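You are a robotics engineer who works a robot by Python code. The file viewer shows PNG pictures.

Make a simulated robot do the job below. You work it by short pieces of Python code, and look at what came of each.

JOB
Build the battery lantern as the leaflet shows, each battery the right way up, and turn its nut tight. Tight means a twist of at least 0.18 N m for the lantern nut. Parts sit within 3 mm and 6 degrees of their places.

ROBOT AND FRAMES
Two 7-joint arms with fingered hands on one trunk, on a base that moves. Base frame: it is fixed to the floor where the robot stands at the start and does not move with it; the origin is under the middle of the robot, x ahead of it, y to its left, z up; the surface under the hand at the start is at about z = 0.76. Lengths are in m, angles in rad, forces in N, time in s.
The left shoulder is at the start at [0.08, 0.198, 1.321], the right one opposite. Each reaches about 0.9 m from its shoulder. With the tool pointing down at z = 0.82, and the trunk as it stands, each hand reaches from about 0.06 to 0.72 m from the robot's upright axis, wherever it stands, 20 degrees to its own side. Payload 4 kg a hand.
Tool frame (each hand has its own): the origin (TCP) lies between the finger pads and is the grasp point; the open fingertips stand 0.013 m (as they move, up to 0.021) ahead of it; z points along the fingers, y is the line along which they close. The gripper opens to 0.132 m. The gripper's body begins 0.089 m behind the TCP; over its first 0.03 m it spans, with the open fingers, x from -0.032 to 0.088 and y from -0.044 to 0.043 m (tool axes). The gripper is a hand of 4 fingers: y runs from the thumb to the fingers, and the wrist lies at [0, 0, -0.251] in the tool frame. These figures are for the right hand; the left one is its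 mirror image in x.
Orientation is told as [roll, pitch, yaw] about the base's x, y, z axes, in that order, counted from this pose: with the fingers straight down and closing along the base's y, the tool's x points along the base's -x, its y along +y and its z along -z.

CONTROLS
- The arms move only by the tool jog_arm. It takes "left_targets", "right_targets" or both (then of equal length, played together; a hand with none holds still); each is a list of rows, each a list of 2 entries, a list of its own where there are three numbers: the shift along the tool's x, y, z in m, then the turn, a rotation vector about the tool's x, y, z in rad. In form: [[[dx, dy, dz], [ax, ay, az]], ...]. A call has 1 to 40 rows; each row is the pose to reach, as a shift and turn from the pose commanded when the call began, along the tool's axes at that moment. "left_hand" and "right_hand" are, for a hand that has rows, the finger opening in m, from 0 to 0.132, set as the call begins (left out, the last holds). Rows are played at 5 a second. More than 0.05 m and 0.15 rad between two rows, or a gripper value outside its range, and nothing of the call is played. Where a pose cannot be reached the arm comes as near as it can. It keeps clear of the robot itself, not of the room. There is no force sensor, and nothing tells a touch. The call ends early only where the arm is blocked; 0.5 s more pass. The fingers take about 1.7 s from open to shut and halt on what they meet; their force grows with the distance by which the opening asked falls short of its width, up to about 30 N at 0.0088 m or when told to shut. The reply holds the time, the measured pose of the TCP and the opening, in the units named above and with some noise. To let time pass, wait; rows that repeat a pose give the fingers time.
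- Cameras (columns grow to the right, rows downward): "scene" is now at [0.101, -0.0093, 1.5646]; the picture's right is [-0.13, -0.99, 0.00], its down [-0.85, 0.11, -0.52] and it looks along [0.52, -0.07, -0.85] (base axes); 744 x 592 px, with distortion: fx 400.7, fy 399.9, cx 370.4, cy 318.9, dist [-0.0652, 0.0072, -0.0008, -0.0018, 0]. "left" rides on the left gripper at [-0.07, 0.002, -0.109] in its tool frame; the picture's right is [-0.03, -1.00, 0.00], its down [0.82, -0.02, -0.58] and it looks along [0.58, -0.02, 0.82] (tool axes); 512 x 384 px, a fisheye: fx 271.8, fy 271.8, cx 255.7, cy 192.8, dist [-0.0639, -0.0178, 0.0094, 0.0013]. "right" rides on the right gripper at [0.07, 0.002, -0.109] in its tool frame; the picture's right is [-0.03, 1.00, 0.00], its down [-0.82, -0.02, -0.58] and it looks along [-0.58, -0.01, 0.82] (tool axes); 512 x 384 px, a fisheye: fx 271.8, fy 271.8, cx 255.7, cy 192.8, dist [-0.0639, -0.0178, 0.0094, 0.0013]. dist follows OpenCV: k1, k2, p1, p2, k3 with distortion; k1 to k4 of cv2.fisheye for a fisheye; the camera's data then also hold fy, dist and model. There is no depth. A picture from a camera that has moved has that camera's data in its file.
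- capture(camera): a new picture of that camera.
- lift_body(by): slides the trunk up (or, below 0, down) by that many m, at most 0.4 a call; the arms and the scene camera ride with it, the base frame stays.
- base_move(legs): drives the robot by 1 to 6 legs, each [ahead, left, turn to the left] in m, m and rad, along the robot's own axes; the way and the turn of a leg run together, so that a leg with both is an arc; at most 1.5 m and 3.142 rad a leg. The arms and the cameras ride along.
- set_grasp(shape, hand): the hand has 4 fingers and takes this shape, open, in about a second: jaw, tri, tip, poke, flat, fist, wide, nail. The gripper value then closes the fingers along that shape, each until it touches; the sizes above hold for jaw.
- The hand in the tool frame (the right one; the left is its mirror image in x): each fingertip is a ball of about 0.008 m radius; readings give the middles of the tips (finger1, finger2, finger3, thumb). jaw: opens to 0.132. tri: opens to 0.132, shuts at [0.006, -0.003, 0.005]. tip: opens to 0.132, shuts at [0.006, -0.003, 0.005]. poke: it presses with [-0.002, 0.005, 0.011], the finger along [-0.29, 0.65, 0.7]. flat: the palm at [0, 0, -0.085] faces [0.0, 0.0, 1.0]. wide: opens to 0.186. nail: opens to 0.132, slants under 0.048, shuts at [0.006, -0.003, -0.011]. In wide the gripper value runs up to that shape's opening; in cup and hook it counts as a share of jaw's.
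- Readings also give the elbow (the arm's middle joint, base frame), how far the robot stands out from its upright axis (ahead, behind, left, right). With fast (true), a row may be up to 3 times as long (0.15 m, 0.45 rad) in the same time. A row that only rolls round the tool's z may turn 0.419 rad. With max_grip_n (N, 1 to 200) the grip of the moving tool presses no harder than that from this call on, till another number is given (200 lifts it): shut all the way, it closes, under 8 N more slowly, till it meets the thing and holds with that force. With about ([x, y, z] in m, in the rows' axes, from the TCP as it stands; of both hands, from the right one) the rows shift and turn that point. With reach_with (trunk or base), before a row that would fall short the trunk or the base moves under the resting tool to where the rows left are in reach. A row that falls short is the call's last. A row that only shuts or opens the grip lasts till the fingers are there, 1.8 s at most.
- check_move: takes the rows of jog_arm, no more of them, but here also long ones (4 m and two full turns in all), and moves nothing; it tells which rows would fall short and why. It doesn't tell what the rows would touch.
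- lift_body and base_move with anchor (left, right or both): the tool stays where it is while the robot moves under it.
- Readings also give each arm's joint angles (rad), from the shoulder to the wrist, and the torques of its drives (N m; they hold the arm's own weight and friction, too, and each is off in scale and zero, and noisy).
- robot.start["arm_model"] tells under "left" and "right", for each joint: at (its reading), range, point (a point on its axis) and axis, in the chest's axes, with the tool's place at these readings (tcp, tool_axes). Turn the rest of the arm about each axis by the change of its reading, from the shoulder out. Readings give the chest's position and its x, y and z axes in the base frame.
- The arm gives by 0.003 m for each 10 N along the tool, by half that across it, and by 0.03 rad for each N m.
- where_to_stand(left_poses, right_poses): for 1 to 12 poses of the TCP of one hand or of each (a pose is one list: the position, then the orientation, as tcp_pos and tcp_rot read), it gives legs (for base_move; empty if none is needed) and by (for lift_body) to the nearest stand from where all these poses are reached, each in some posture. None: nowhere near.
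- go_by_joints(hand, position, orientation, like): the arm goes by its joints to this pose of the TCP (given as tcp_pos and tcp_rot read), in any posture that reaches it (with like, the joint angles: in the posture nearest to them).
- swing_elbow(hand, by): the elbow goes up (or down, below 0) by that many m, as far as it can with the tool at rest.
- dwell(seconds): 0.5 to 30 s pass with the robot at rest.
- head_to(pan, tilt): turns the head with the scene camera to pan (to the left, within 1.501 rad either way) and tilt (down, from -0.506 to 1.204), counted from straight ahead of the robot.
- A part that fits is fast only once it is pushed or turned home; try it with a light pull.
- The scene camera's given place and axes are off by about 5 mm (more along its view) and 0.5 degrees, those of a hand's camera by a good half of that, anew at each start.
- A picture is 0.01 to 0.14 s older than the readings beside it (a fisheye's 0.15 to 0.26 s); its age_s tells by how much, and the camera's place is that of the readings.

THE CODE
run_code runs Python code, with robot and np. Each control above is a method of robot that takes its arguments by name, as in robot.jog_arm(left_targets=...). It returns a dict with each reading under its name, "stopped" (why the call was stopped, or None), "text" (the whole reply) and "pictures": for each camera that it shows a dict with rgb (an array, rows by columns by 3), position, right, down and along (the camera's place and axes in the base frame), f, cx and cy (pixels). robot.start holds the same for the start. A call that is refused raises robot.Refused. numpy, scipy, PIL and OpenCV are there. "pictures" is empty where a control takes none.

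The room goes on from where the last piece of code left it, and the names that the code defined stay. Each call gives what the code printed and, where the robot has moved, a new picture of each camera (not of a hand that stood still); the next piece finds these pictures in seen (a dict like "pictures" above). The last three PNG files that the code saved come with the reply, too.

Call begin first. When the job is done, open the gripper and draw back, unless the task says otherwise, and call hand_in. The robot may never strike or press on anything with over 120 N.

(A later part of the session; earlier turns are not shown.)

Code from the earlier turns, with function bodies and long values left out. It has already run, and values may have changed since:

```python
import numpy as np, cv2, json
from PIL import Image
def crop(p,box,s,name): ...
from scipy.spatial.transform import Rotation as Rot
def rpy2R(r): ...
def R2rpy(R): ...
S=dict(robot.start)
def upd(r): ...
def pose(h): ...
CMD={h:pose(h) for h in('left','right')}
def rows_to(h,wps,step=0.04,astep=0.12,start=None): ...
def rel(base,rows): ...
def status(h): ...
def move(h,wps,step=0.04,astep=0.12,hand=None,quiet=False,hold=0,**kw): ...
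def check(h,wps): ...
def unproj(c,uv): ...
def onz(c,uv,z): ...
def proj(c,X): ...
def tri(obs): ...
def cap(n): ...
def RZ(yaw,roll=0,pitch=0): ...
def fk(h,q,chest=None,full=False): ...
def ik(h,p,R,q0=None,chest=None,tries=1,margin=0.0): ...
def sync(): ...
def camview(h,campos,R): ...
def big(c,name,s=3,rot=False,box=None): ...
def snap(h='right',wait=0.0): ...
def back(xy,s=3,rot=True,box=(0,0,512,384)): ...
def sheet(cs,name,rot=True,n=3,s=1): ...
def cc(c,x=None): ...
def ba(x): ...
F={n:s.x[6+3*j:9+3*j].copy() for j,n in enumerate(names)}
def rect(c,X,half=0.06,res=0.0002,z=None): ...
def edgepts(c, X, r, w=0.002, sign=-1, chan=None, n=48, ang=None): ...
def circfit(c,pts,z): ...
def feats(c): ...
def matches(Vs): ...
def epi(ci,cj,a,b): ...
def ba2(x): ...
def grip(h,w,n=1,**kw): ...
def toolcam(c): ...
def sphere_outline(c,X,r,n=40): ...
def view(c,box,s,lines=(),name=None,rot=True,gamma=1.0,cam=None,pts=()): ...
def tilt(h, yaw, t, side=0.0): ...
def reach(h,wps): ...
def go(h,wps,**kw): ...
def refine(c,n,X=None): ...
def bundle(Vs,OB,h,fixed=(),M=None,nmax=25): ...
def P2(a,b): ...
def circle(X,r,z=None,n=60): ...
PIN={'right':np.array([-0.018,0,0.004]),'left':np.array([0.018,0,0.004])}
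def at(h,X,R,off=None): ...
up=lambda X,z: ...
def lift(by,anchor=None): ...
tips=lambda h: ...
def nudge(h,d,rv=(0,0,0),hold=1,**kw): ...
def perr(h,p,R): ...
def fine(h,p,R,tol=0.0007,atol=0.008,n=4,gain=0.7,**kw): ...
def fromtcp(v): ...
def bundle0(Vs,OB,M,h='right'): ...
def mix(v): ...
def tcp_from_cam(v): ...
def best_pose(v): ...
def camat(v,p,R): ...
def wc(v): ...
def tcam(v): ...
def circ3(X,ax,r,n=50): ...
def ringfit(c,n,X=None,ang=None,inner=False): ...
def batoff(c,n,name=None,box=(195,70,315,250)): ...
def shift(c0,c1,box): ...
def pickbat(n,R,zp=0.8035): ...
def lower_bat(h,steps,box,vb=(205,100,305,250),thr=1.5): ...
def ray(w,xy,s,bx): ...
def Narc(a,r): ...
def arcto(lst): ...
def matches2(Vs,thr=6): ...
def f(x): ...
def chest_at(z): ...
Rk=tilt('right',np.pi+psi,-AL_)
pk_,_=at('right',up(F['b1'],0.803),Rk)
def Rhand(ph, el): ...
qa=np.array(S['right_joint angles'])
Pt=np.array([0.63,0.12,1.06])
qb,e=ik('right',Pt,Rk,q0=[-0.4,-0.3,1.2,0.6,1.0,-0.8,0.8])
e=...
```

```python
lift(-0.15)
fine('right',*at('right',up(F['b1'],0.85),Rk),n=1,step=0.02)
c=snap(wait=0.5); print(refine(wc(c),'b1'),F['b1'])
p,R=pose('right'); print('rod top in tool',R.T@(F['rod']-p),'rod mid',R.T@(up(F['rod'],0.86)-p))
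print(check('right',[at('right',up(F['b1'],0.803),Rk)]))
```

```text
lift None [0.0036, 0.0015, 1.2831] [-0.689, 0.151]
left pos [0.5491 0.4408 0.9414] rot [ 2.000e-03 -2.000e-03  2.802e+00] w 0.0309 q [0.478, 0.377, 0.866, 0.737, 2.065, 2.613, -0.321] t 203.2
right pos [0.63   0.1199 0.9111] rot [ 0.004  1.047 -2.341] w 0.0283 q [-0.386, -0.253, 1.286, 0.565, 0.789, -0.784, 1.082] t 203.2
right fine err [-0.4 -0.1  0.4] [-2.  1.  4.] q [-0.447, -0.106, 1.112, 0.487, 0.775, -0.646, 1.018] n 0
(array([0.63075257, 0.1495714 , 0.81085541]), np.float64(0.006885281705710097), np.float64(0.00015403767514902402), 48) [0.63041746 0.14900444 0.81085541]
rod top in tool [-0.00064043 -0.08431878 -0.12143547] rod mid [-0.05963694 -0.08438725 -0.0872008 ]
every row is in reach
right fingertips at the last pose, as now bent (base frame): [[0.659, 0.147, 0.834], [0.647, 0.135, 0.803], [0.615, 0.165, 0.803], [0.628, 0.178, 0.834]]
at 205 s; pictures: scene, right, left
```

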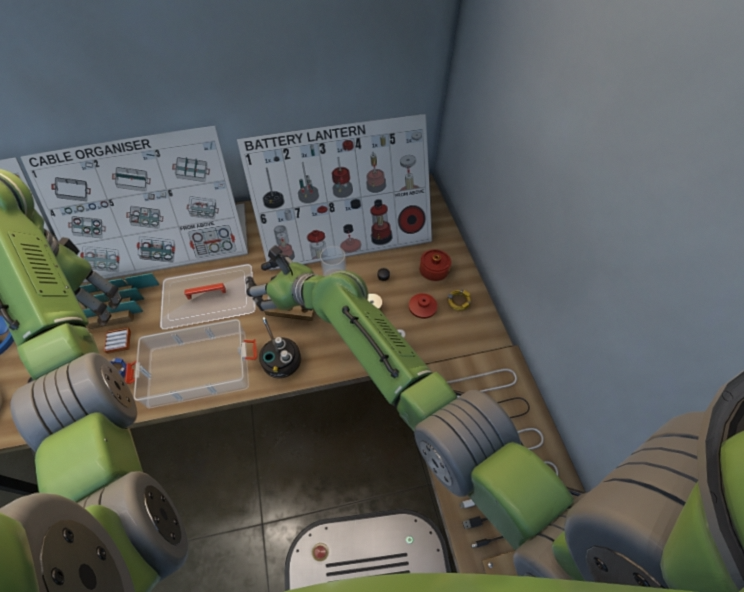

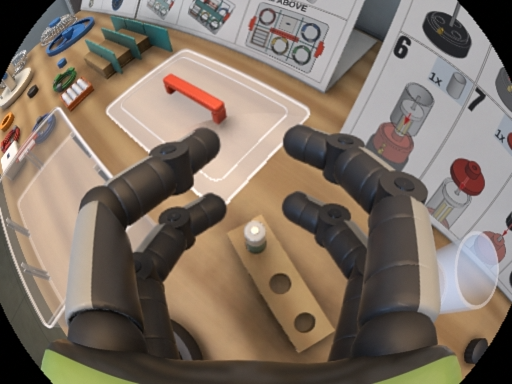

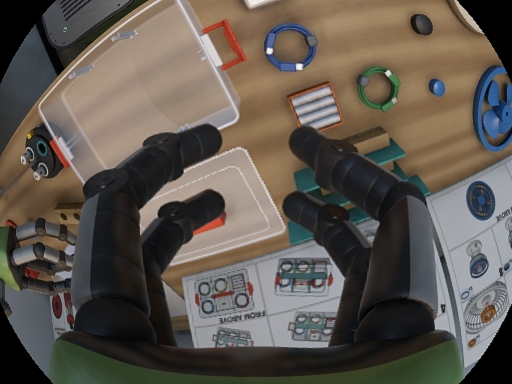

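```python
fine('right',*at('right',up(F['b1'],0.803),Rk),step=0.01,n=2)
for it in range(4):
    c=snap(wait=0.5); pb,Rb=best_pose(c); o=refine(wc(c),'b1')
    Xt=Rb.T@(o[0]-pb); dn=Rb.T@np.array([0,0,-1.]); tgt=np.array([-0.018,0,0.004])
    a=Xt+dn*((tgt-Xt)@dn); e=a-tgt
    print('top in tool',Xt.round(4),'axis',a.round(4),'depth',((tgt-Xt)@dn).round(4),o[1:])
    if np.linalg.norm(e)<0.0008: break
    ew=Rb@e; nudge('right',[ew[0],ew[1],0])
Xt0,dn0=Xt,dn
L=[circ3(Xt0,dn0,0.007),circ3(Xt0+dn0*0.049,dn0,0.007),circ3(Xt0+dn0*0.0147,dn0,0.007)]
view(c,(195,160,315,260),8,L+[sphere_outline(tcam(c),np.array(x),0.008) for x in S['right_fingertips'][1:3]],'a.png',rot=False,gamma=0.8,cam=tcam(c));
```

```text
right fine err [-0.4  0.4 -0.3] [-2.  1.  4.] q [-0.449, -0.019, 0.927, 0.478, 0.86, -0.548, 0.862] n 1
top in tool [-0.0118 -0.0001  0.0002] axis [-0.0181 -0.0001  0.0038] depth 0.0073 (np.float64(0.006907576917456229), np.float64(8.865101863747343e-05), 48)
at 208 s; pictures: scene, right, a.png
```

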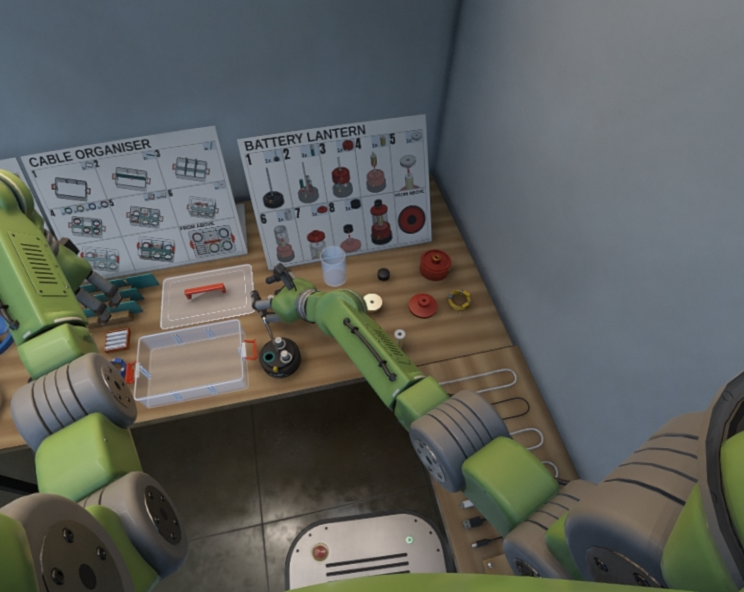

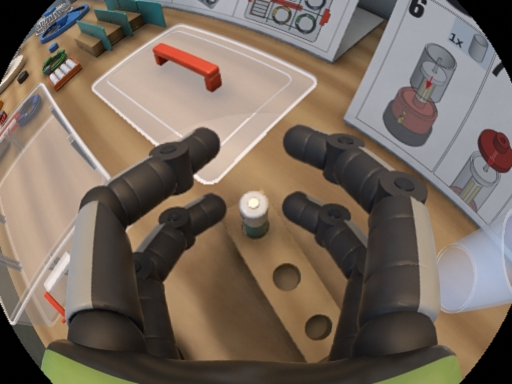

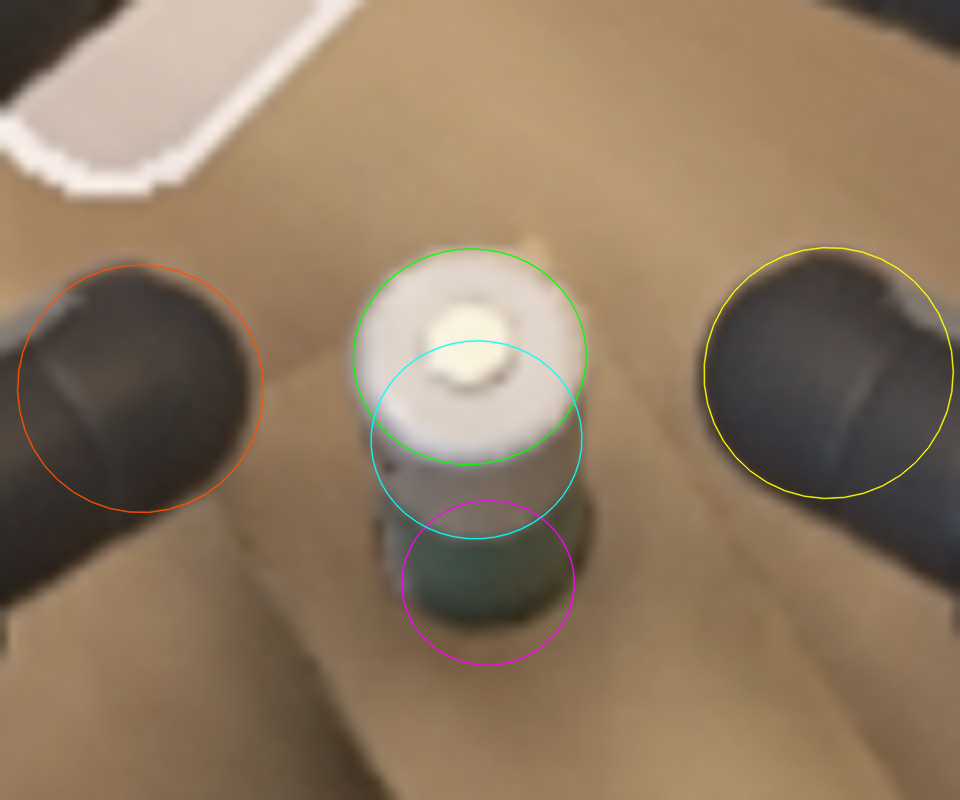

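```python
c0=c
grip('right',0.016,2); grip('right',0.008,3)
c1=snap(wait=0.5)
p,R=CMD['right']
go('right',[(p+[0,0,0.006],R)],step=0.003)
c2=snap(wait=1.5); print(S['right_width'],S['right_fingertips'])
Image.fromarray(np.hstack([view(c,(225,170,285,260),8,L,gamma=0.8,cam=tcam(c),rot=False) for c in(c0,c1,c2)])).save('a.png')
```

```text
grip right 0.016 -> 0.0154 [[0.018, 0.0148, 0.0048], [-0.0176, 0.0159, 0.0063], [-0.0177, -0.0171, 0.0059], [0.0174, -0.0163, 0.0047]] None
grip right 0.008 -> 0.0079 [[0.0177, 0.0116, 0.0048], [-0.0182, 0.0129, 0.0053], [-0.0185, -0.0139, 0.006], [0.0189, -0.0109, 0.005]] None
right pos [0.6337 0.1535 0.8264] rot [ 2.000e-03  1.045e+00 -2.336e+00] w 0.0082 q [-0.45, -0.031, 0.951, 0.48, 0.846, -0.559, 0.883] t 211.5
   err mm [-0.6  0.5 -0.2] ang 0.005
0.0081 [[0.0187, 0.0129, 0.0056], [-0.0178, 0.0124, 0.0039], [-0.018, -0.0131, 0.0066], [0.0182, -0.0126, 0.0054]]
at 213 s; pictures: scene, right, a.png
```

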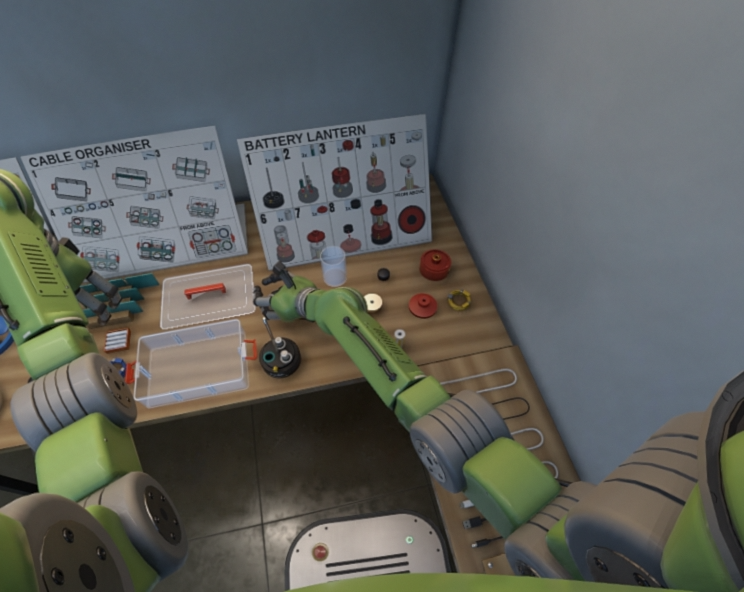

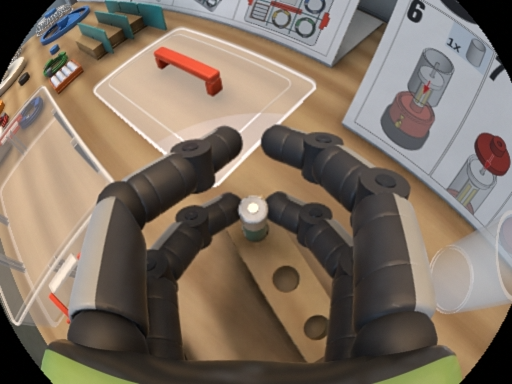

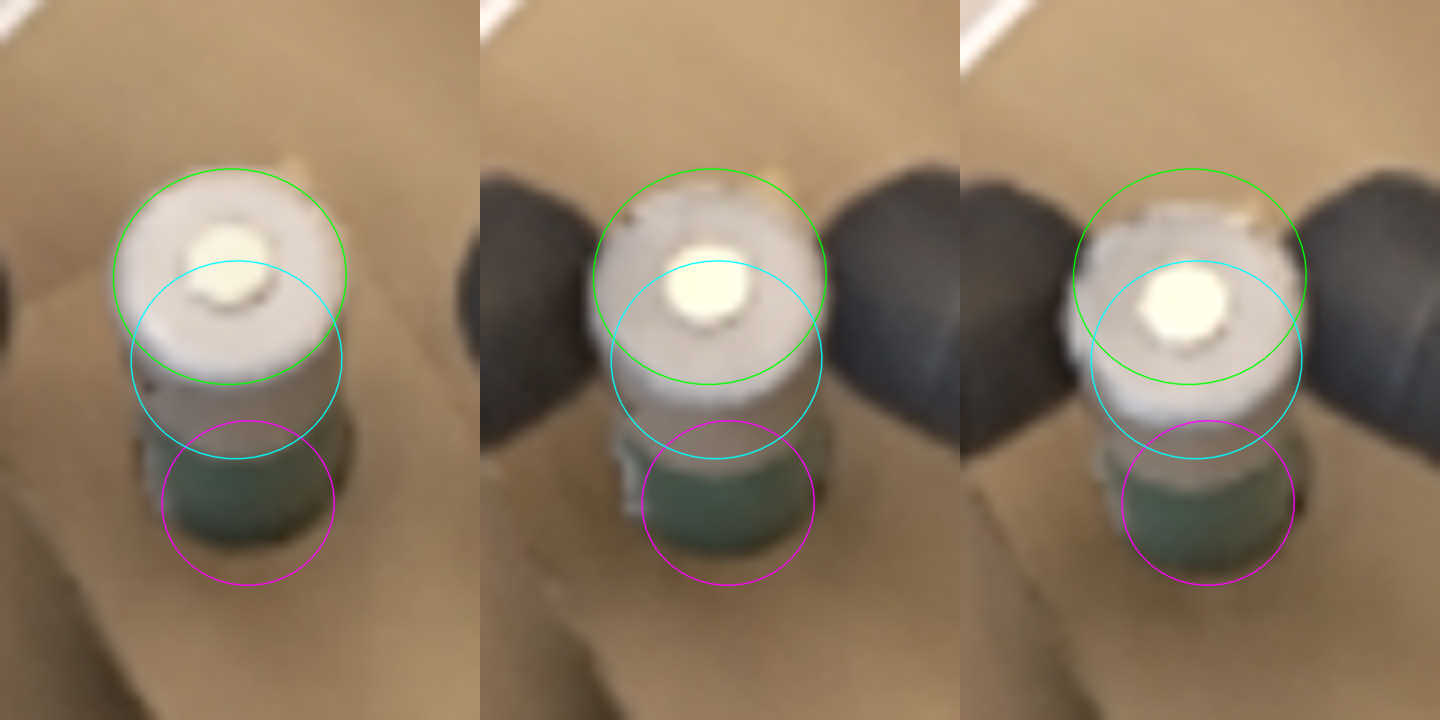

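```python
go('right',[(p,R)],step=0.003)
grip('right',0.024,3)
def centre_on(h,n,tgt,tol=0.0006):
    for it in range(5):
        c=snap(h,wait=0.5); pb,Rb=best_pose(c); o=refine(wc(c),n)
        Xt=Rb.T@(o[0]-pb); dn=Rb.T@np.array([0,0,-1.])
        a=Xt+dn*((tgt-Xt)@dn); e=a-tgt
        print('top in tool',Xt.round(4),'axis',a.round(4),'depth',((tgt-Xt)@dn).round(4),o[1:])
        if np.linalg.norm(e)<tol or it==4: break
        ew=Rb@e; nudge(h,[ew[0],ew[1],0])
    return c,Xt,dn
nudge('right',[0,0,-0.0015])
c0,Xt0,dn0=centre_on('right','b1',np.array([-0.018,0,0.006]))
L=[circ3(Xt0,dn0,0.007),circ3(Xt0+dn0*0.049,dn0,0.007),circ3(Xt0+dn0*0.0147,dn0,0.007)]
grip('right',0.016,2); grip('right',0.008,3)
c1=snap(wait=0.5)
p,R=CMD['right']
go('right',[(p+[0,0,0.006],R)],step=0.003)
c2=snap(wait=1.5); print(S['right_width'],S['right_fingertips'])
c3=snap(wait=3); print(S['right_width'],S['right_fingertips'])
Image.fromarray(np.hstack([view(c,(225,170,285,260),6,L,gamma=0.8,cam=tcam(c),rot=False) for c in(c0,c1,c2,c3)])).save('a.png')
```

```text
right pos [0.6342 0.1532 0.8199] rot [ 2.000e-03  1.045e+00 -2.336e+00] w 0.0081 q [-0.449, -0.016, 0.923, 0.48, 0.864, -0.548, 0.859] t 213.9
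   err mm [-0.1  0.2 -0.7] ang 0.005
grip right 0.024 -> 0.0234 [[0.0178, 0.0208, 0.0052], [-0.0184, 0.02, 0.0048], [-0.0176, -0.0203, 0.0036], [0.0179, -0.0198, 0.0043]] None
top in tool [-0.0106 -0.0008 -0.0015] axis [-0.0194 -0.0008  0.0037] depth 0.0102 (np.float64(0.006929521569866785), np.float64(8.563924889863541e-05), 48)
top in tool [-0.0087 -0.0002  0.0004] axis [-0.0181 -0.0002  0.0059] depth 0.0109 (np.float64(0.006866736181786765), np.float64(0.00014712195492480162), 48)
grip right 0.016 -> 0.0158 [[0.0174, 0.0151, 0.0053], [-0.0173, 0.0165, 0.005], [-0.0188, -0.0159, 0.0054], [0.0181, -0.0152, 0.0051]] None
grip right 0.008 -> 0.0073 [[0.0183, 0.012, 0.0051], [-0.0184, 0.0127, 0.0057], [-0.0172, -0.0137, 0.0059], [0.0186, -0.0112, 0.0053]] None
right pos [0.6307 0.1524 0.8234] rot [ 2.000e-03  1.045e+00 -2.336e+00] w 0.0078 q [-0.449, -0.042, 0.953, 0.487, 0.852, -0.559, 0.878] t 221.7
   err mm [-1.1  0.8 -1.7] ang 0.005
0.008 [[0.0183, 0.012, 0.0051], [-0.0183, 0.0134, 0.0044], [-0.0181, -0.0128, 0.0055], [0.0186, -0.0112, 0.0053]]
0.0073 [[0.0183, 0.012, 0.0051], [-0.0183, 0.0124, 0.0056], [-0.0181, -0.0128, 0.0055], [0.0186, -0.0112, 0.0053]]
at 226 s; pictures: scene, a.png
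```

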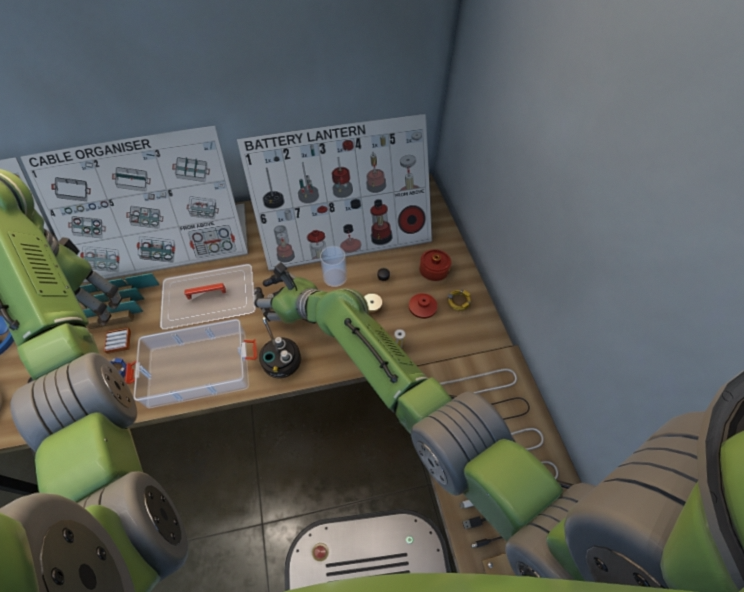

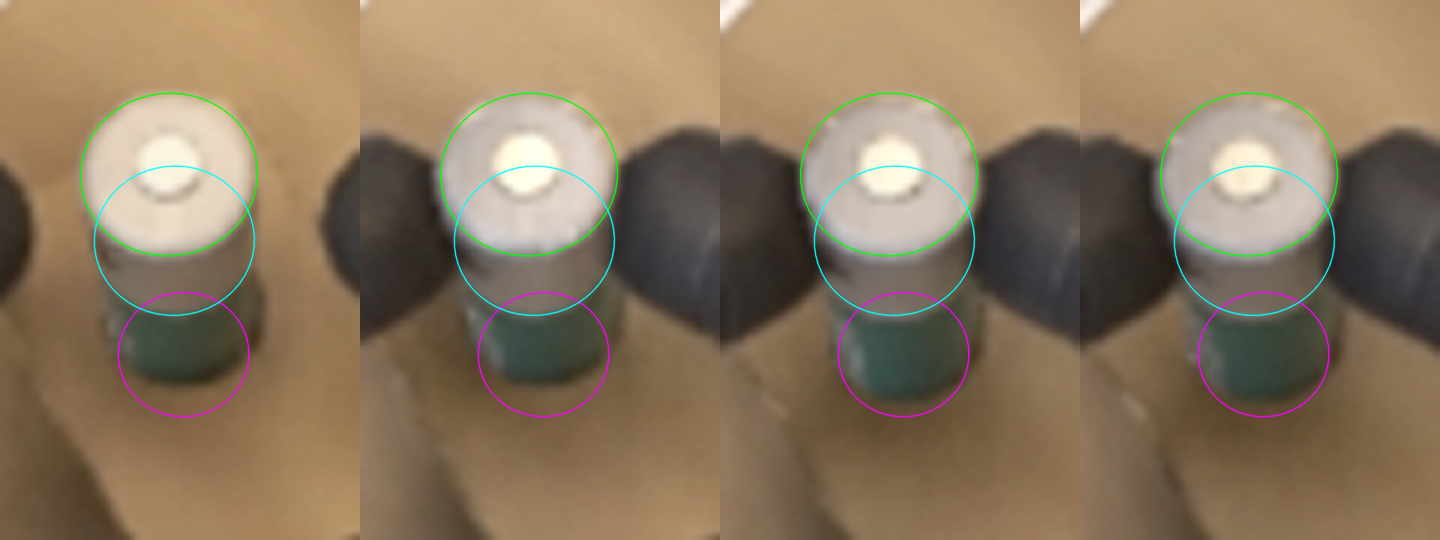

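```python
BT=Xt0.copy(); BD=dn0.copy(); print(BT,BD)
ph=0.85; Xh=np.array([0.59,0.04,1.0]); el=np.radians(14)
Rup=tilt('right',np.pi+ph,-(np.pi/2+el)); Rh=Rhand(ph,el)
print(Rup[:,2],Rh[:,2],Rup[:,0],Rh[:,0],Rh@BD)
cz=1.39; q=np.array(S['right_joint angles'])
def rollz(R,a): return R@Rot.from_rotvec([0,0,a]).as_matrix()
for p_,R_ in [([0.62,0.12,0.96],Rk),(Xh,tilt('right',np.pi+ph,-1.3)),(Xh,tilt('right',np.pi+ph,-1.55)),(Xh,Rup),(Xh,rollz(Rup,1.57)),(Xh,rollz(Rup,3.14))]:
    q,e=ik('right',np.array(p_),R_,q0=q,chest=chest_at(cz)); p,R,pts=fk('right',q,chest_at(cz),True); print(q.round(2),round(e,4),pts[3].round(3),pts[5].round(3),'cam',(p+R@[0.07,0,-0.109]).round(3))
```

```text
[-0.00868546 -0.00024004  0.00039366] [-8.64304830e-01 -8.18849134e-04  5.02967684e-01]
[0.64037883 0.72896417 0.2419219 ] [0.64037883 0.72896417 0.2419219 ] [-0.15966437 -0.18175118  0.97029573] [ 0.15966437  0.18175118 -0.97029573] [0.18470635 0.20901657 0.96031018]
[-0.39 -0.22  1.12  0.59  0.85 -0.67  0.94] 0.0 [ 0.191 -0.151  1.149] [ 0.468 -0.036  1.086] cam [0.579 0.077 1.075]
[-0.15 -0.44  1.    0.97  1.42 -0.84  0.47] 0.0 [ 0.13  -0.189  1.115] [ 0.43  -0.142  1.067] cam [ 0.533 -0.025  1.097]
[-0.14 -0.31  0.72  1.    1.95 -0.84 -0.  ] 0.0 [ 0.132 -0.189  1.091] [ 0.424 -0.149  1.005] cam [ 0.519 -0.041  1.072]
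[-0.15 -0.09  0.45  0.86  2.52 -1.06 -0.41] 0.0 [ 0.158 -0.184  1.078] [ 0.429 -0.143  0.939] cam [ 0.509 -0.052  1.042]
[-0.15 -0.15  0.61  0.71  2.55 -1.1   1.12] 0.0 [ 0.164 -0.184  1.09 ] [ 0.429 -0.143  0.939] cam [ 0.573 -0.086  0.974]
[-0.15 -0.19  0.77  0.53  2.6  -1.14  2.65] 0.0 [ 0.173 -0.182  1.105] [ 0.429 -0.143  0.939] cam [ 0.531 -0.027  0.906]
at 226 s; pictures: none, as the robot has not moved
```

```python
p,R=CMD['right']
go('right',[(p+[0,0,0.02],R)],step=0.005,quiet=True)
c1=snap()
lift(0.11)
c2=snap()
go('right',[(Xh,tilt('right',np.pi+ph,-1.3)),(Xh,Rup)],step=0.025,astep=0.08)
c3=snap()
go('right',[(Xh,rollz(Rup,1.05)),(Xh,rollz(Rup,2.1)),(Xh,Rh)],astep=0.14)
c4=snap(wait=0.5); print(S['right_width'],S['right_fingertips'])
Image.fromarray(np.hstack([view(c,(225,170,285,260),6,L,gamma=0.8,cam=tcam(c),rot=False) for c in(c1,c2,c3,c4)])).save('a.png')
```

```text
lift None [0.0041, 0.002, 1.3868] [-0.799, 0.041]
left pos [0.5498 0.4408 1.0503] rot [ 2.000e-03 -4.000e-03  2.802e+00] w 0.0309 q [0.478, 0.374, 0.899, 0.707, 2.068, 2.609, -0.319] t 229.3
right pos [0.6323 0.153  0.9539] rot [ 2.000e-03  1.045e+00 -2.336e+00] w 0.0078 q [-0.449, -0.093, 1.079, 0.459, 0.808, -0.6, 0.951] t 229.3
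right pos [0.5909 0.04   1.0002] rot [-3.128  1.323  0.86 ] w 0.0077 q [-0.154, -0.096, 0.428, 0.913, 2.503, -1.044, -0.4] t 232.4
   err mm [0.9 0.  0.2] ang 0.006
right hand would fall short: row 3 (row 3: joint 7 at its end (1 is at the shoulder); short by 0.001 m and 0.471 rad; another posture of the arm reaches the last pose; with reach_with the robot looks for a place from which the rows are in reach)
Traceback (most recent call last):
  File "code58", line 9, in <module>
    go('right',[(Xh,rollz(Rup,1.05)),(Xh,rollz(Rup,2.1)),(Xh,Rh)],astep=0.14)
    ~~^^^^^^^^^^^^^^^^^^^^^^^^^^^^^^^^^^^^^^^^^^^^^^^^^^^^^^^^^^^^^^^^^^^^^^^
  File "code18", line 12, in go
    raise RuntimeError('out of reach')
RuntimeError: out of reach
at 232 s; pictures: scene, right, left
```

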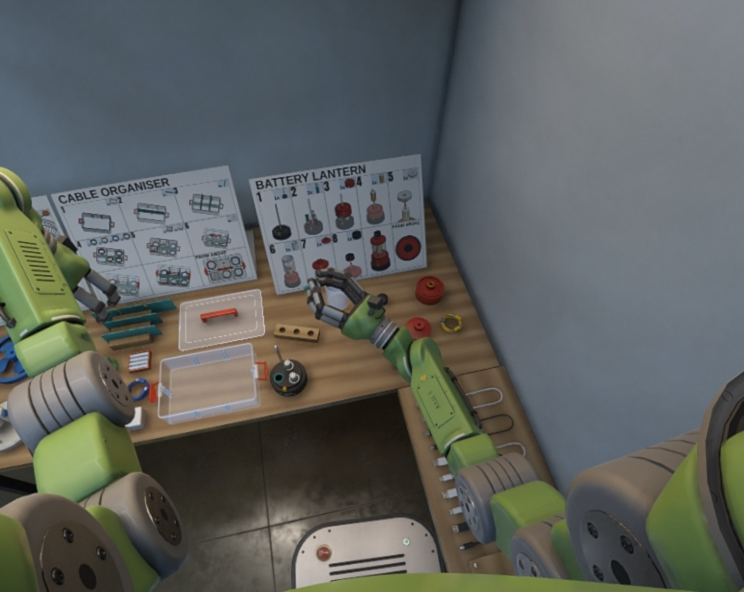

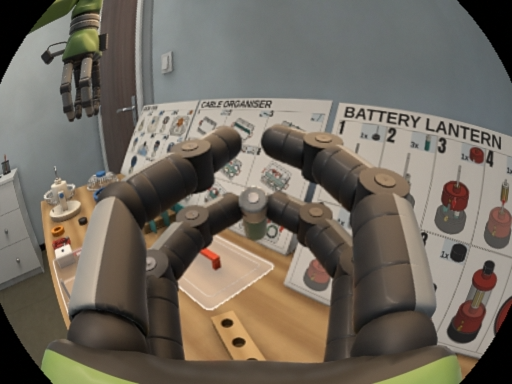

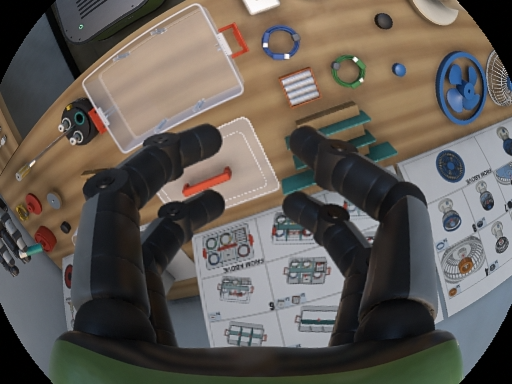

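```python
go('right',[(Xh,rollz(Rup,1.57))],astep=0.14)
c3b=snap()
go('right',[(Xh,Rh)],astep=0.14)
c4=snap(wait=0.5); print(S['right_width'],S['right_fingertips'])
Image.fromarray(np.hstack([view(c,(225,170,285,260),5,L,gamma=0.8,cam=tcam(c),rot=False) for c in(c1,c2,c3,c3b,c4)])).save('a.png')
```

```text
right pos [0.5894 0.0393 1.001 ] rot [-1.813 -0.007  2.42 ] w 0.0077 q [-0.152, -0.131, 0.539, 0.794, 2.534, -1.073, 1.145] t 235.3
   err mm [-0.6 -0.7  1. ] ang 0.008
right pos [0.5901 0.0403 1.0011] rot [ 3.109 -1.326 -2.263] w 0.0074 q [-0.155, -0.155, 0.649, 0.654, 2.581, -1.114, 2.676] t 238.1
   err mm [0.1 0.3 1.1] ang 0.008
0.0074 [[0.0183, 0.012, 0.0051], [-0.018, 0.012, 0.0055], [-0.0182, -0.0111, 0.0047], [0.0186, -0.0112, 0.0053]]
at 239 s; pictures: scene, right, a.png
```

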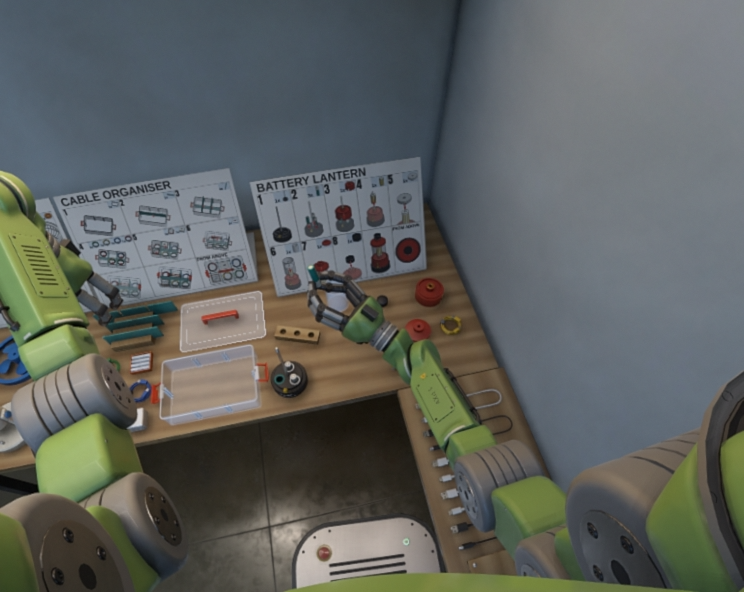

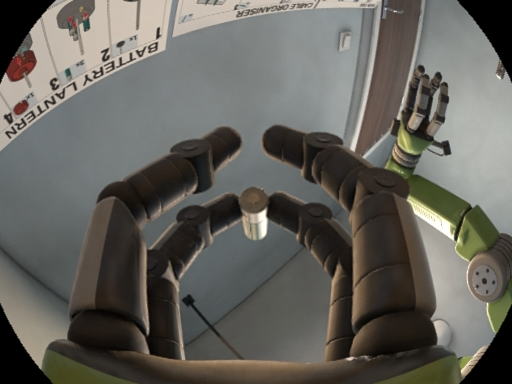

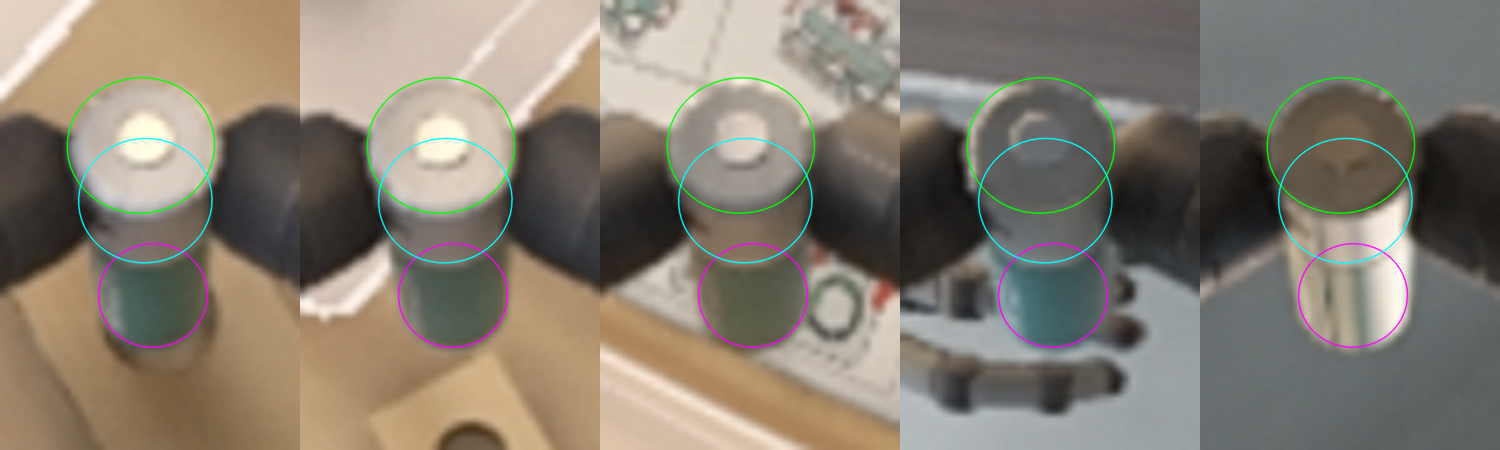

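```python
pb,Rb=best_pose(c4); Eup=Rb@BD; Etop=pb+Rb@(BT+BD*0.049); print(Etop,Eup)
RL=RZ(np.pi+ph)
PIN['left']=np.array([0.018,0,0.0058]); PIN['right']=np.array([-0.018,0,0.0058])
print(check('left',[([0.58,0.28,1.09],RZ(3.3)),at('left',Etop+Eup*0.035,RL)]))
```

```text
[0.59799992 0.04849805 1.05627307] [0.18992064 0.20382448 0.96040915]
every row is in reach
left fingertips at the last pose, as now bent (base frame): [[0.598, 0.013, 1.092], [0.622, 0.04, 1.092], [0.587, 0.07, 1.092], [0.564, 0.043, 1.092]]
at 239 s; pictures: scene
```

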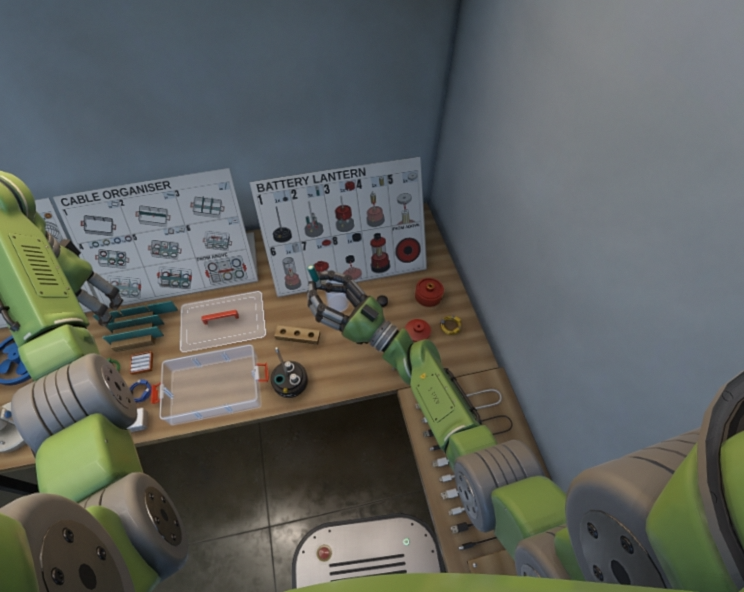

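```python
go('left',[([0.58,0.28,1.095],RZ(3.3)),at('left',Etop+Eup*0.038,RL)])
cl=snap('left',wait=0.5); cr=snap('right')
def batlines(top,ax): return [circ3(top,ax,0.007),circ3(top+ax*0.049,ax,0.007),circ3(top+ax*0.0147,ax,0.007)]
pb,Rb=best_pose(cr); Lw=batlines(pb+Rb@BT,Rb@BD)
view(cl,(195,90,315,240),7,Lw,'a.png',cam=wc(cl),gamma=0.7);
```

```text
left pos [0.5939 0.0406 1.0975] rot [-1.00e-03  0.00e+00 -2.29e+00] w 0.0309 q [-0.297, 0.419, 0.974, 0.604, 2.04, 2.646, 1.618] t 241.3
   err mm [ 0.6 -2.1 -1.1] ang 0.002
at 242 s; pictures: scene, left, a.png
```

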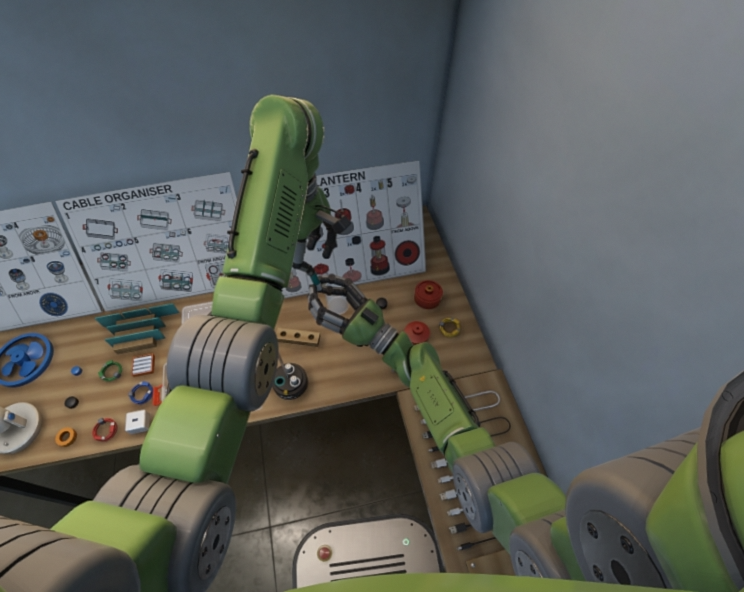

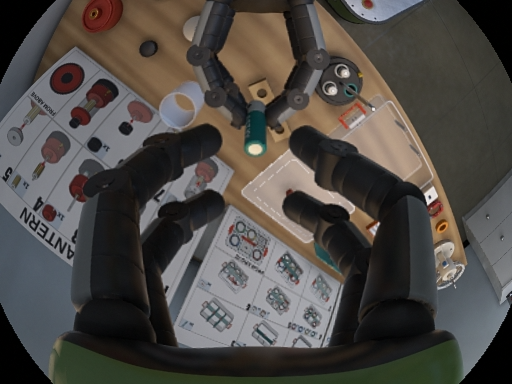

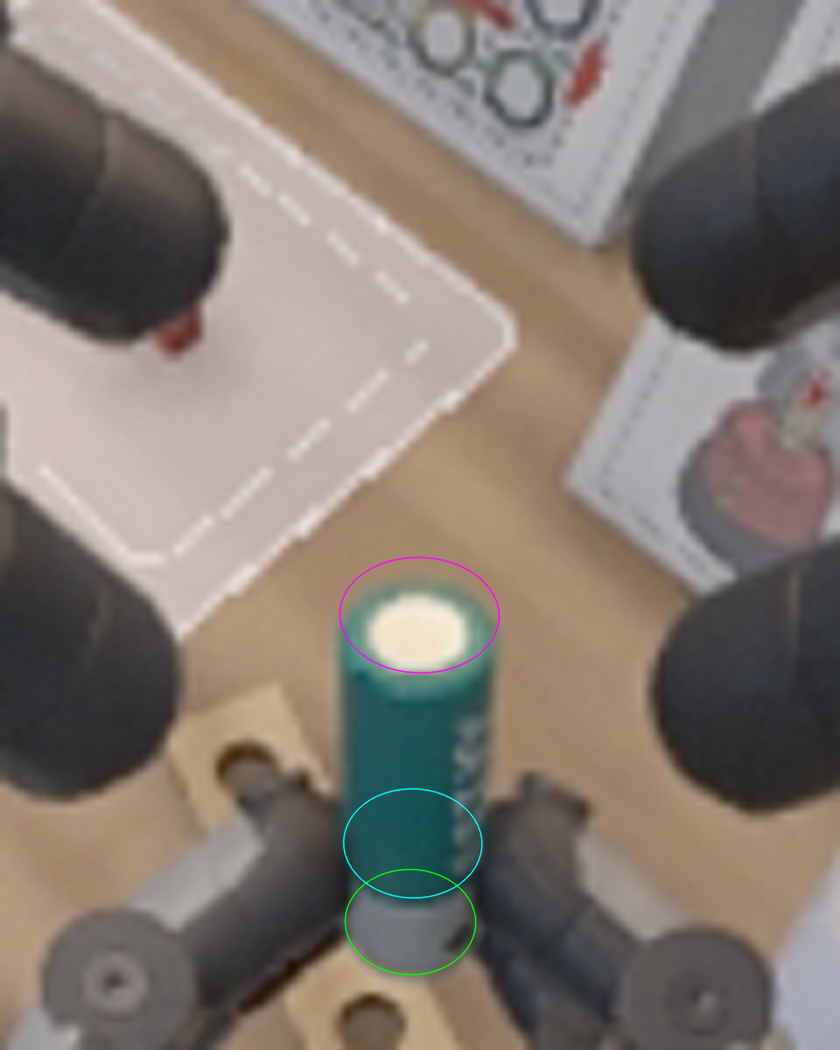

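```python
LB=0.047
def batlines(top,ax): return [circ3(top,ax,0.007),circ3(top+ax*LB,ax,0.007),circ3(top+ax*0.0147,ax,0.007)]
Eup=Rb@BD; Etop=pb+Rb@(BT+BD*LB)
fine('left',*at('left',Etop-Eup*0.0085,RL),step=0.01,n=2)
def twoview():
    cl=snap('left',wait=0.5); cr=snap('right')
    pb,Rb=best_pose(cr); pl,Rl=best_pose(cl); Lw=batlines(pb+Rb@BT,Rb@BD)
    tl=[pl+Rl@np.array(x) for x in S['left_fingertips'][1:3]]
    i1=view(cl,(195,140,315,260),6,Lw+[sphere_outline(wc(cl),x,0.008) for x in tl],cam=wc(cl),gamma=0.7)
    i2=view(cr,(195,160,315,280),6,Lw+[sphere_outline(wc(cr),x,0.008) for x in tl],cam=wc(cr),gamma=0.7,rot=False)
    Image.fromarray(np.hstack([i1,i2])).save('a.png'); print(S['left_fingertips'],S['right_fingertips'])
    a=Rl.T@(pb+Rb@(BT+BD*LB)-pl); d=-Rl.T@Rb@BD; print('end in left tool',a,'axis at tips',a+d*(0.0058-a[2])/d[2])
    return cl,cr
cl,cr=twoview()
```

```text
left fine err [-0.9  1.3 -0.5] [ 1.  3. -7.] q [-0.319, 0.372, 0.843, 0.731, 2.124, 2.541, 1.717] n 1
[[-0.0181, 0.0223, 0.0049], [0.0188, 0.0231, 0.0051], [0.0188, -0.023, 0.0051], [-0.0177, -0.0229, 0.005]] [[0.0183, 0.012, 0.0051], [-0.0184, 0.0119, 0.0053], [-0.0182, -0.0111, 0.0047], [0.0186, -0.0112, 0.0053]]
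end in left tool [ 0.02049617  0.00070098 -0.00349415] axis at tips [0.01781356 0.00068221 0.0058    ]
at 245 s; pictures: scene, left, a.png
```

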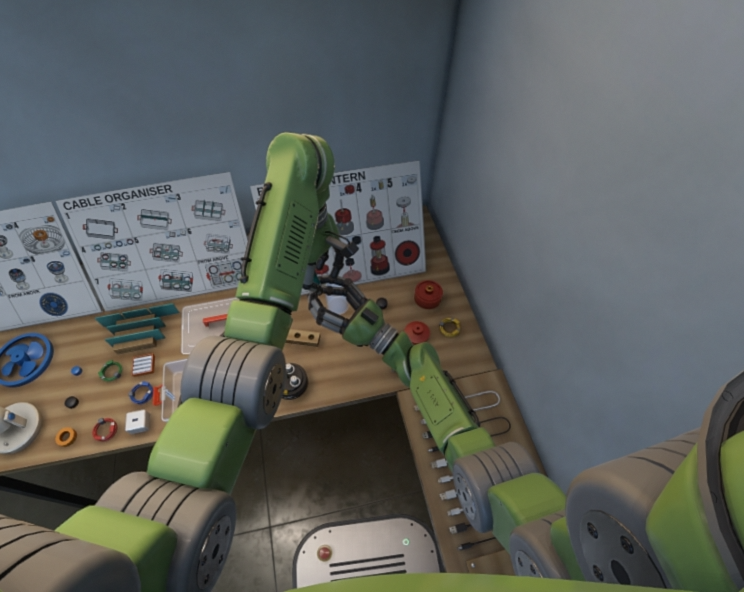

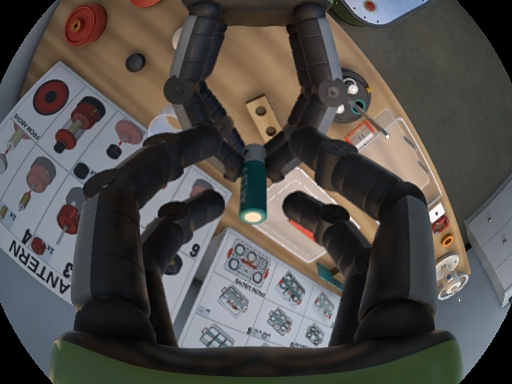

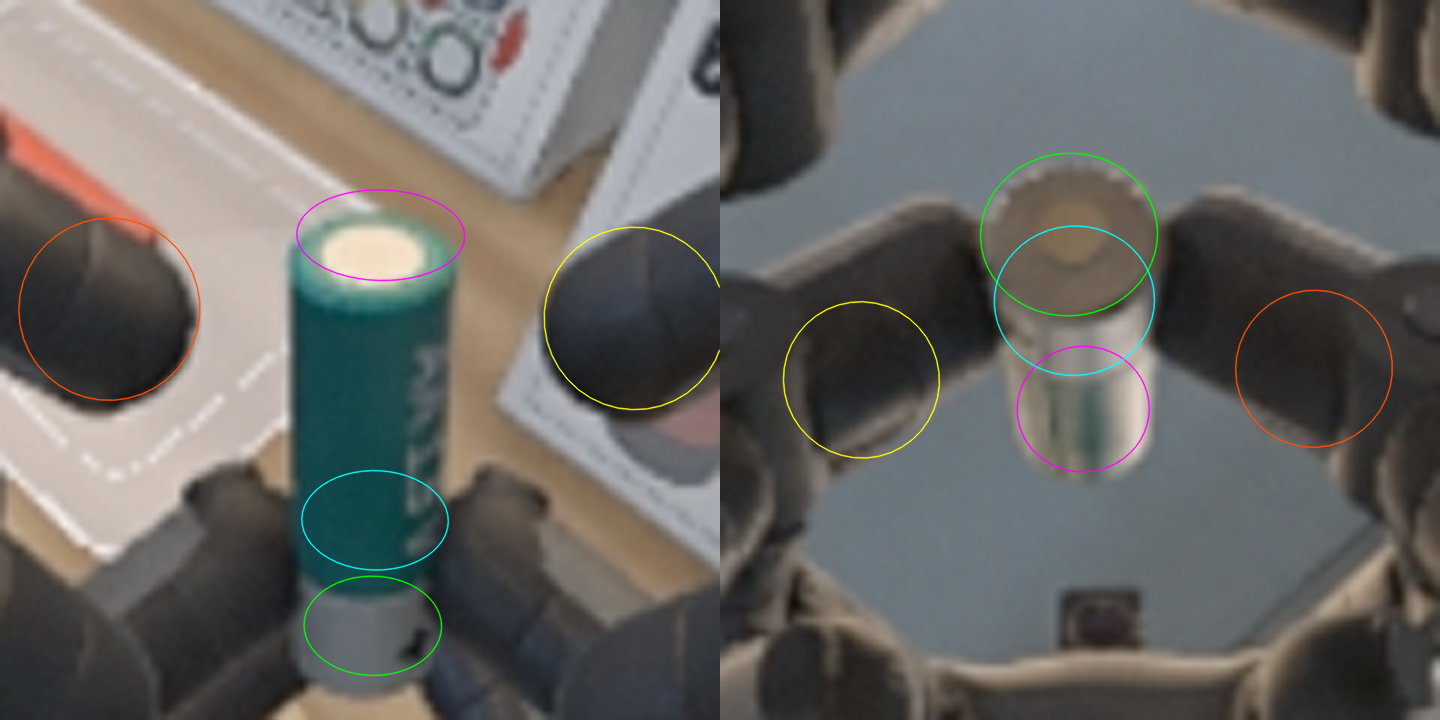

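```python
Rl=CMD['left'][1]
nudge('left',Rl@np.array([-0.0014,0.0004,0]))
grip('left',0.018,3)
cl,cr=twoview()
```

```text
grip left 0.018 -> 0.0177 [[-0.0175, 0.0164, 0.005], [0.018, 0.0172, 0.0059], [0.0176, -0.018, 0.0059], [-0.018, -0.016, 0.0055]] None
[[-0.0175, 0.0164, 0.005], [0.0178, 0.0167, 0.0045], [0.0178, -0.0169, 0.0055], [-0.018, -0.016, 0.0055]] [[0.0183, 0.012, 0.0051], [-0.0184, 0.0119, 0.0053], [-0.0182, -0.0111, 0.0047], [0.0186, -0.0112, 0.0053]]
end in left tool [ 0.02202414  0.00021239 -0.00229526] axis at tips [0.01968784 0.00020099 0.0058    ]
at 248 s; pictures: scene, left, a.png
```

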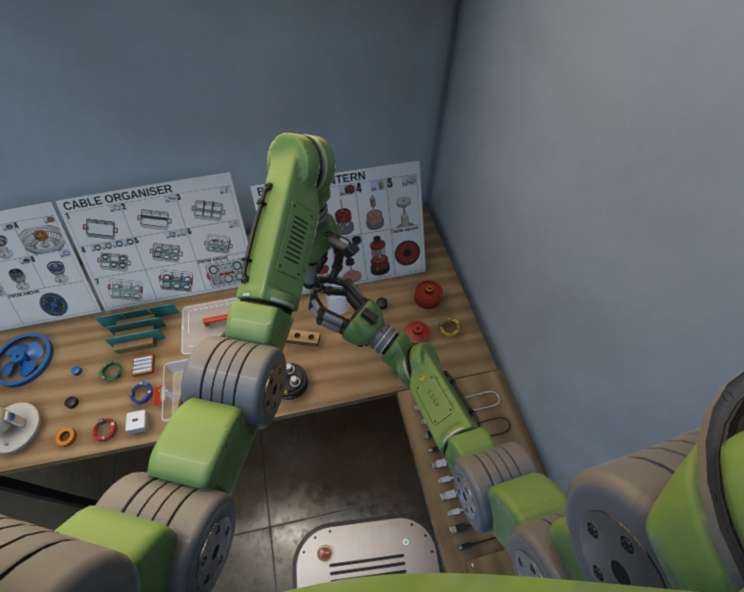

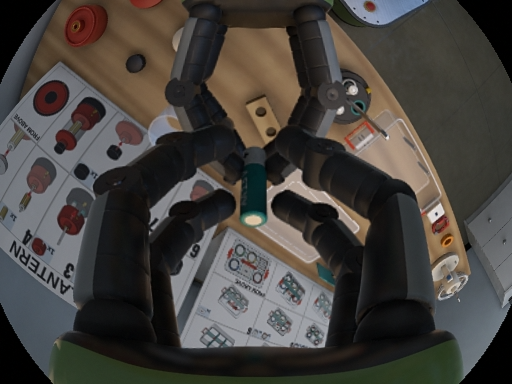

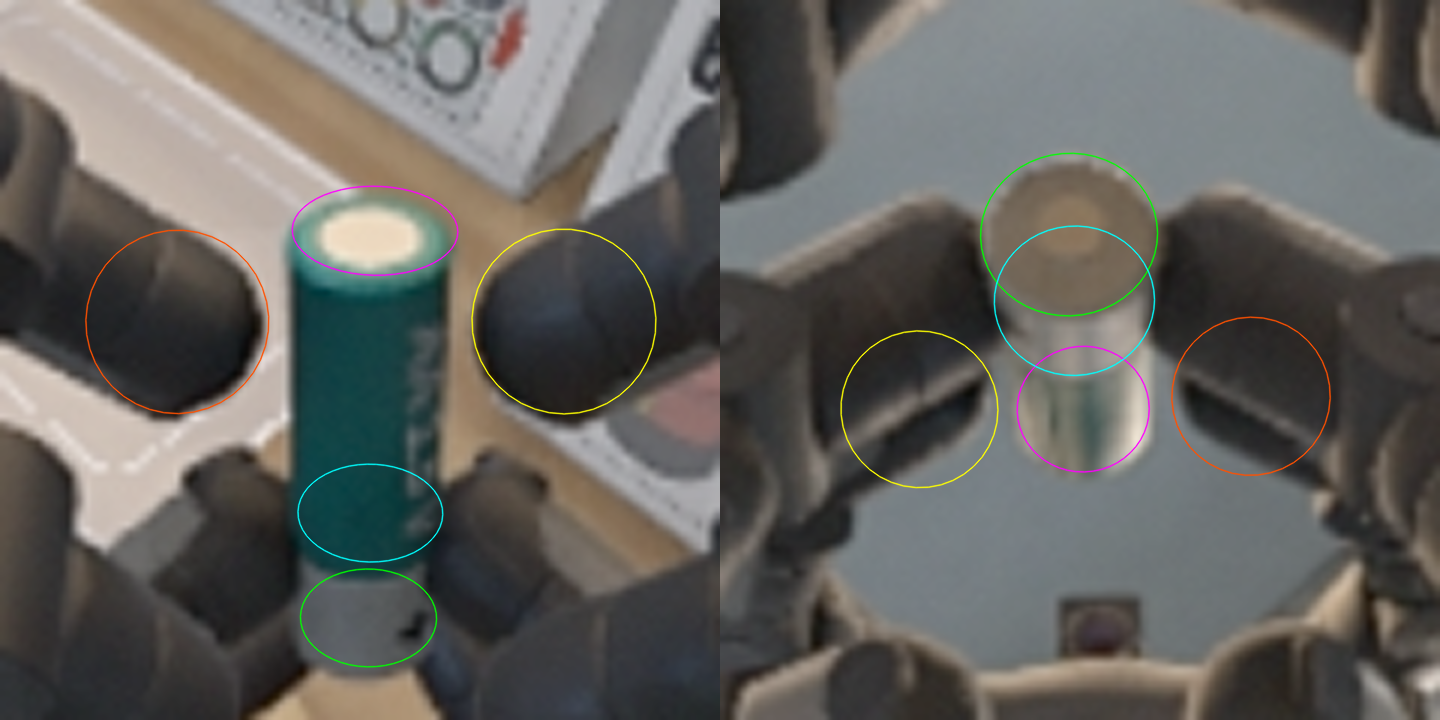

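```python
cl0=cl
grip('left',0.008,4)
cl,cr=twoview()
```

```text
grip left 0.008 -> 0.008 [[-0.0172, 0.0118, 0.0048], [0.0175, 0.014, 0.0053], [0.018, -0.0148, 0.0056], [-0.0177, -0.0124, 0.0054]] None
[[-0.0172, 0.0118, 0.0048], [0.0183, 0.013, 0.0062], [0.0185, -0.0133, 0.0059], [-0.0177, -0.0124, 0.0054]] [[0.0183, 0.012, 0.0051], [-0.0184, 0.0119, 0.0053], [-0.0182, -0.0111, 0.0047], [0.0186, -0.0112, 0.0053]]
end in left tool [ 2.20024267e-02  3.69054917e-05 -2.02126982e-03] axis at tips [1.97430845e-02 3.16159874e-05 5.80000000e-03]
at 250 s; pictures: scene, left, a.png
```

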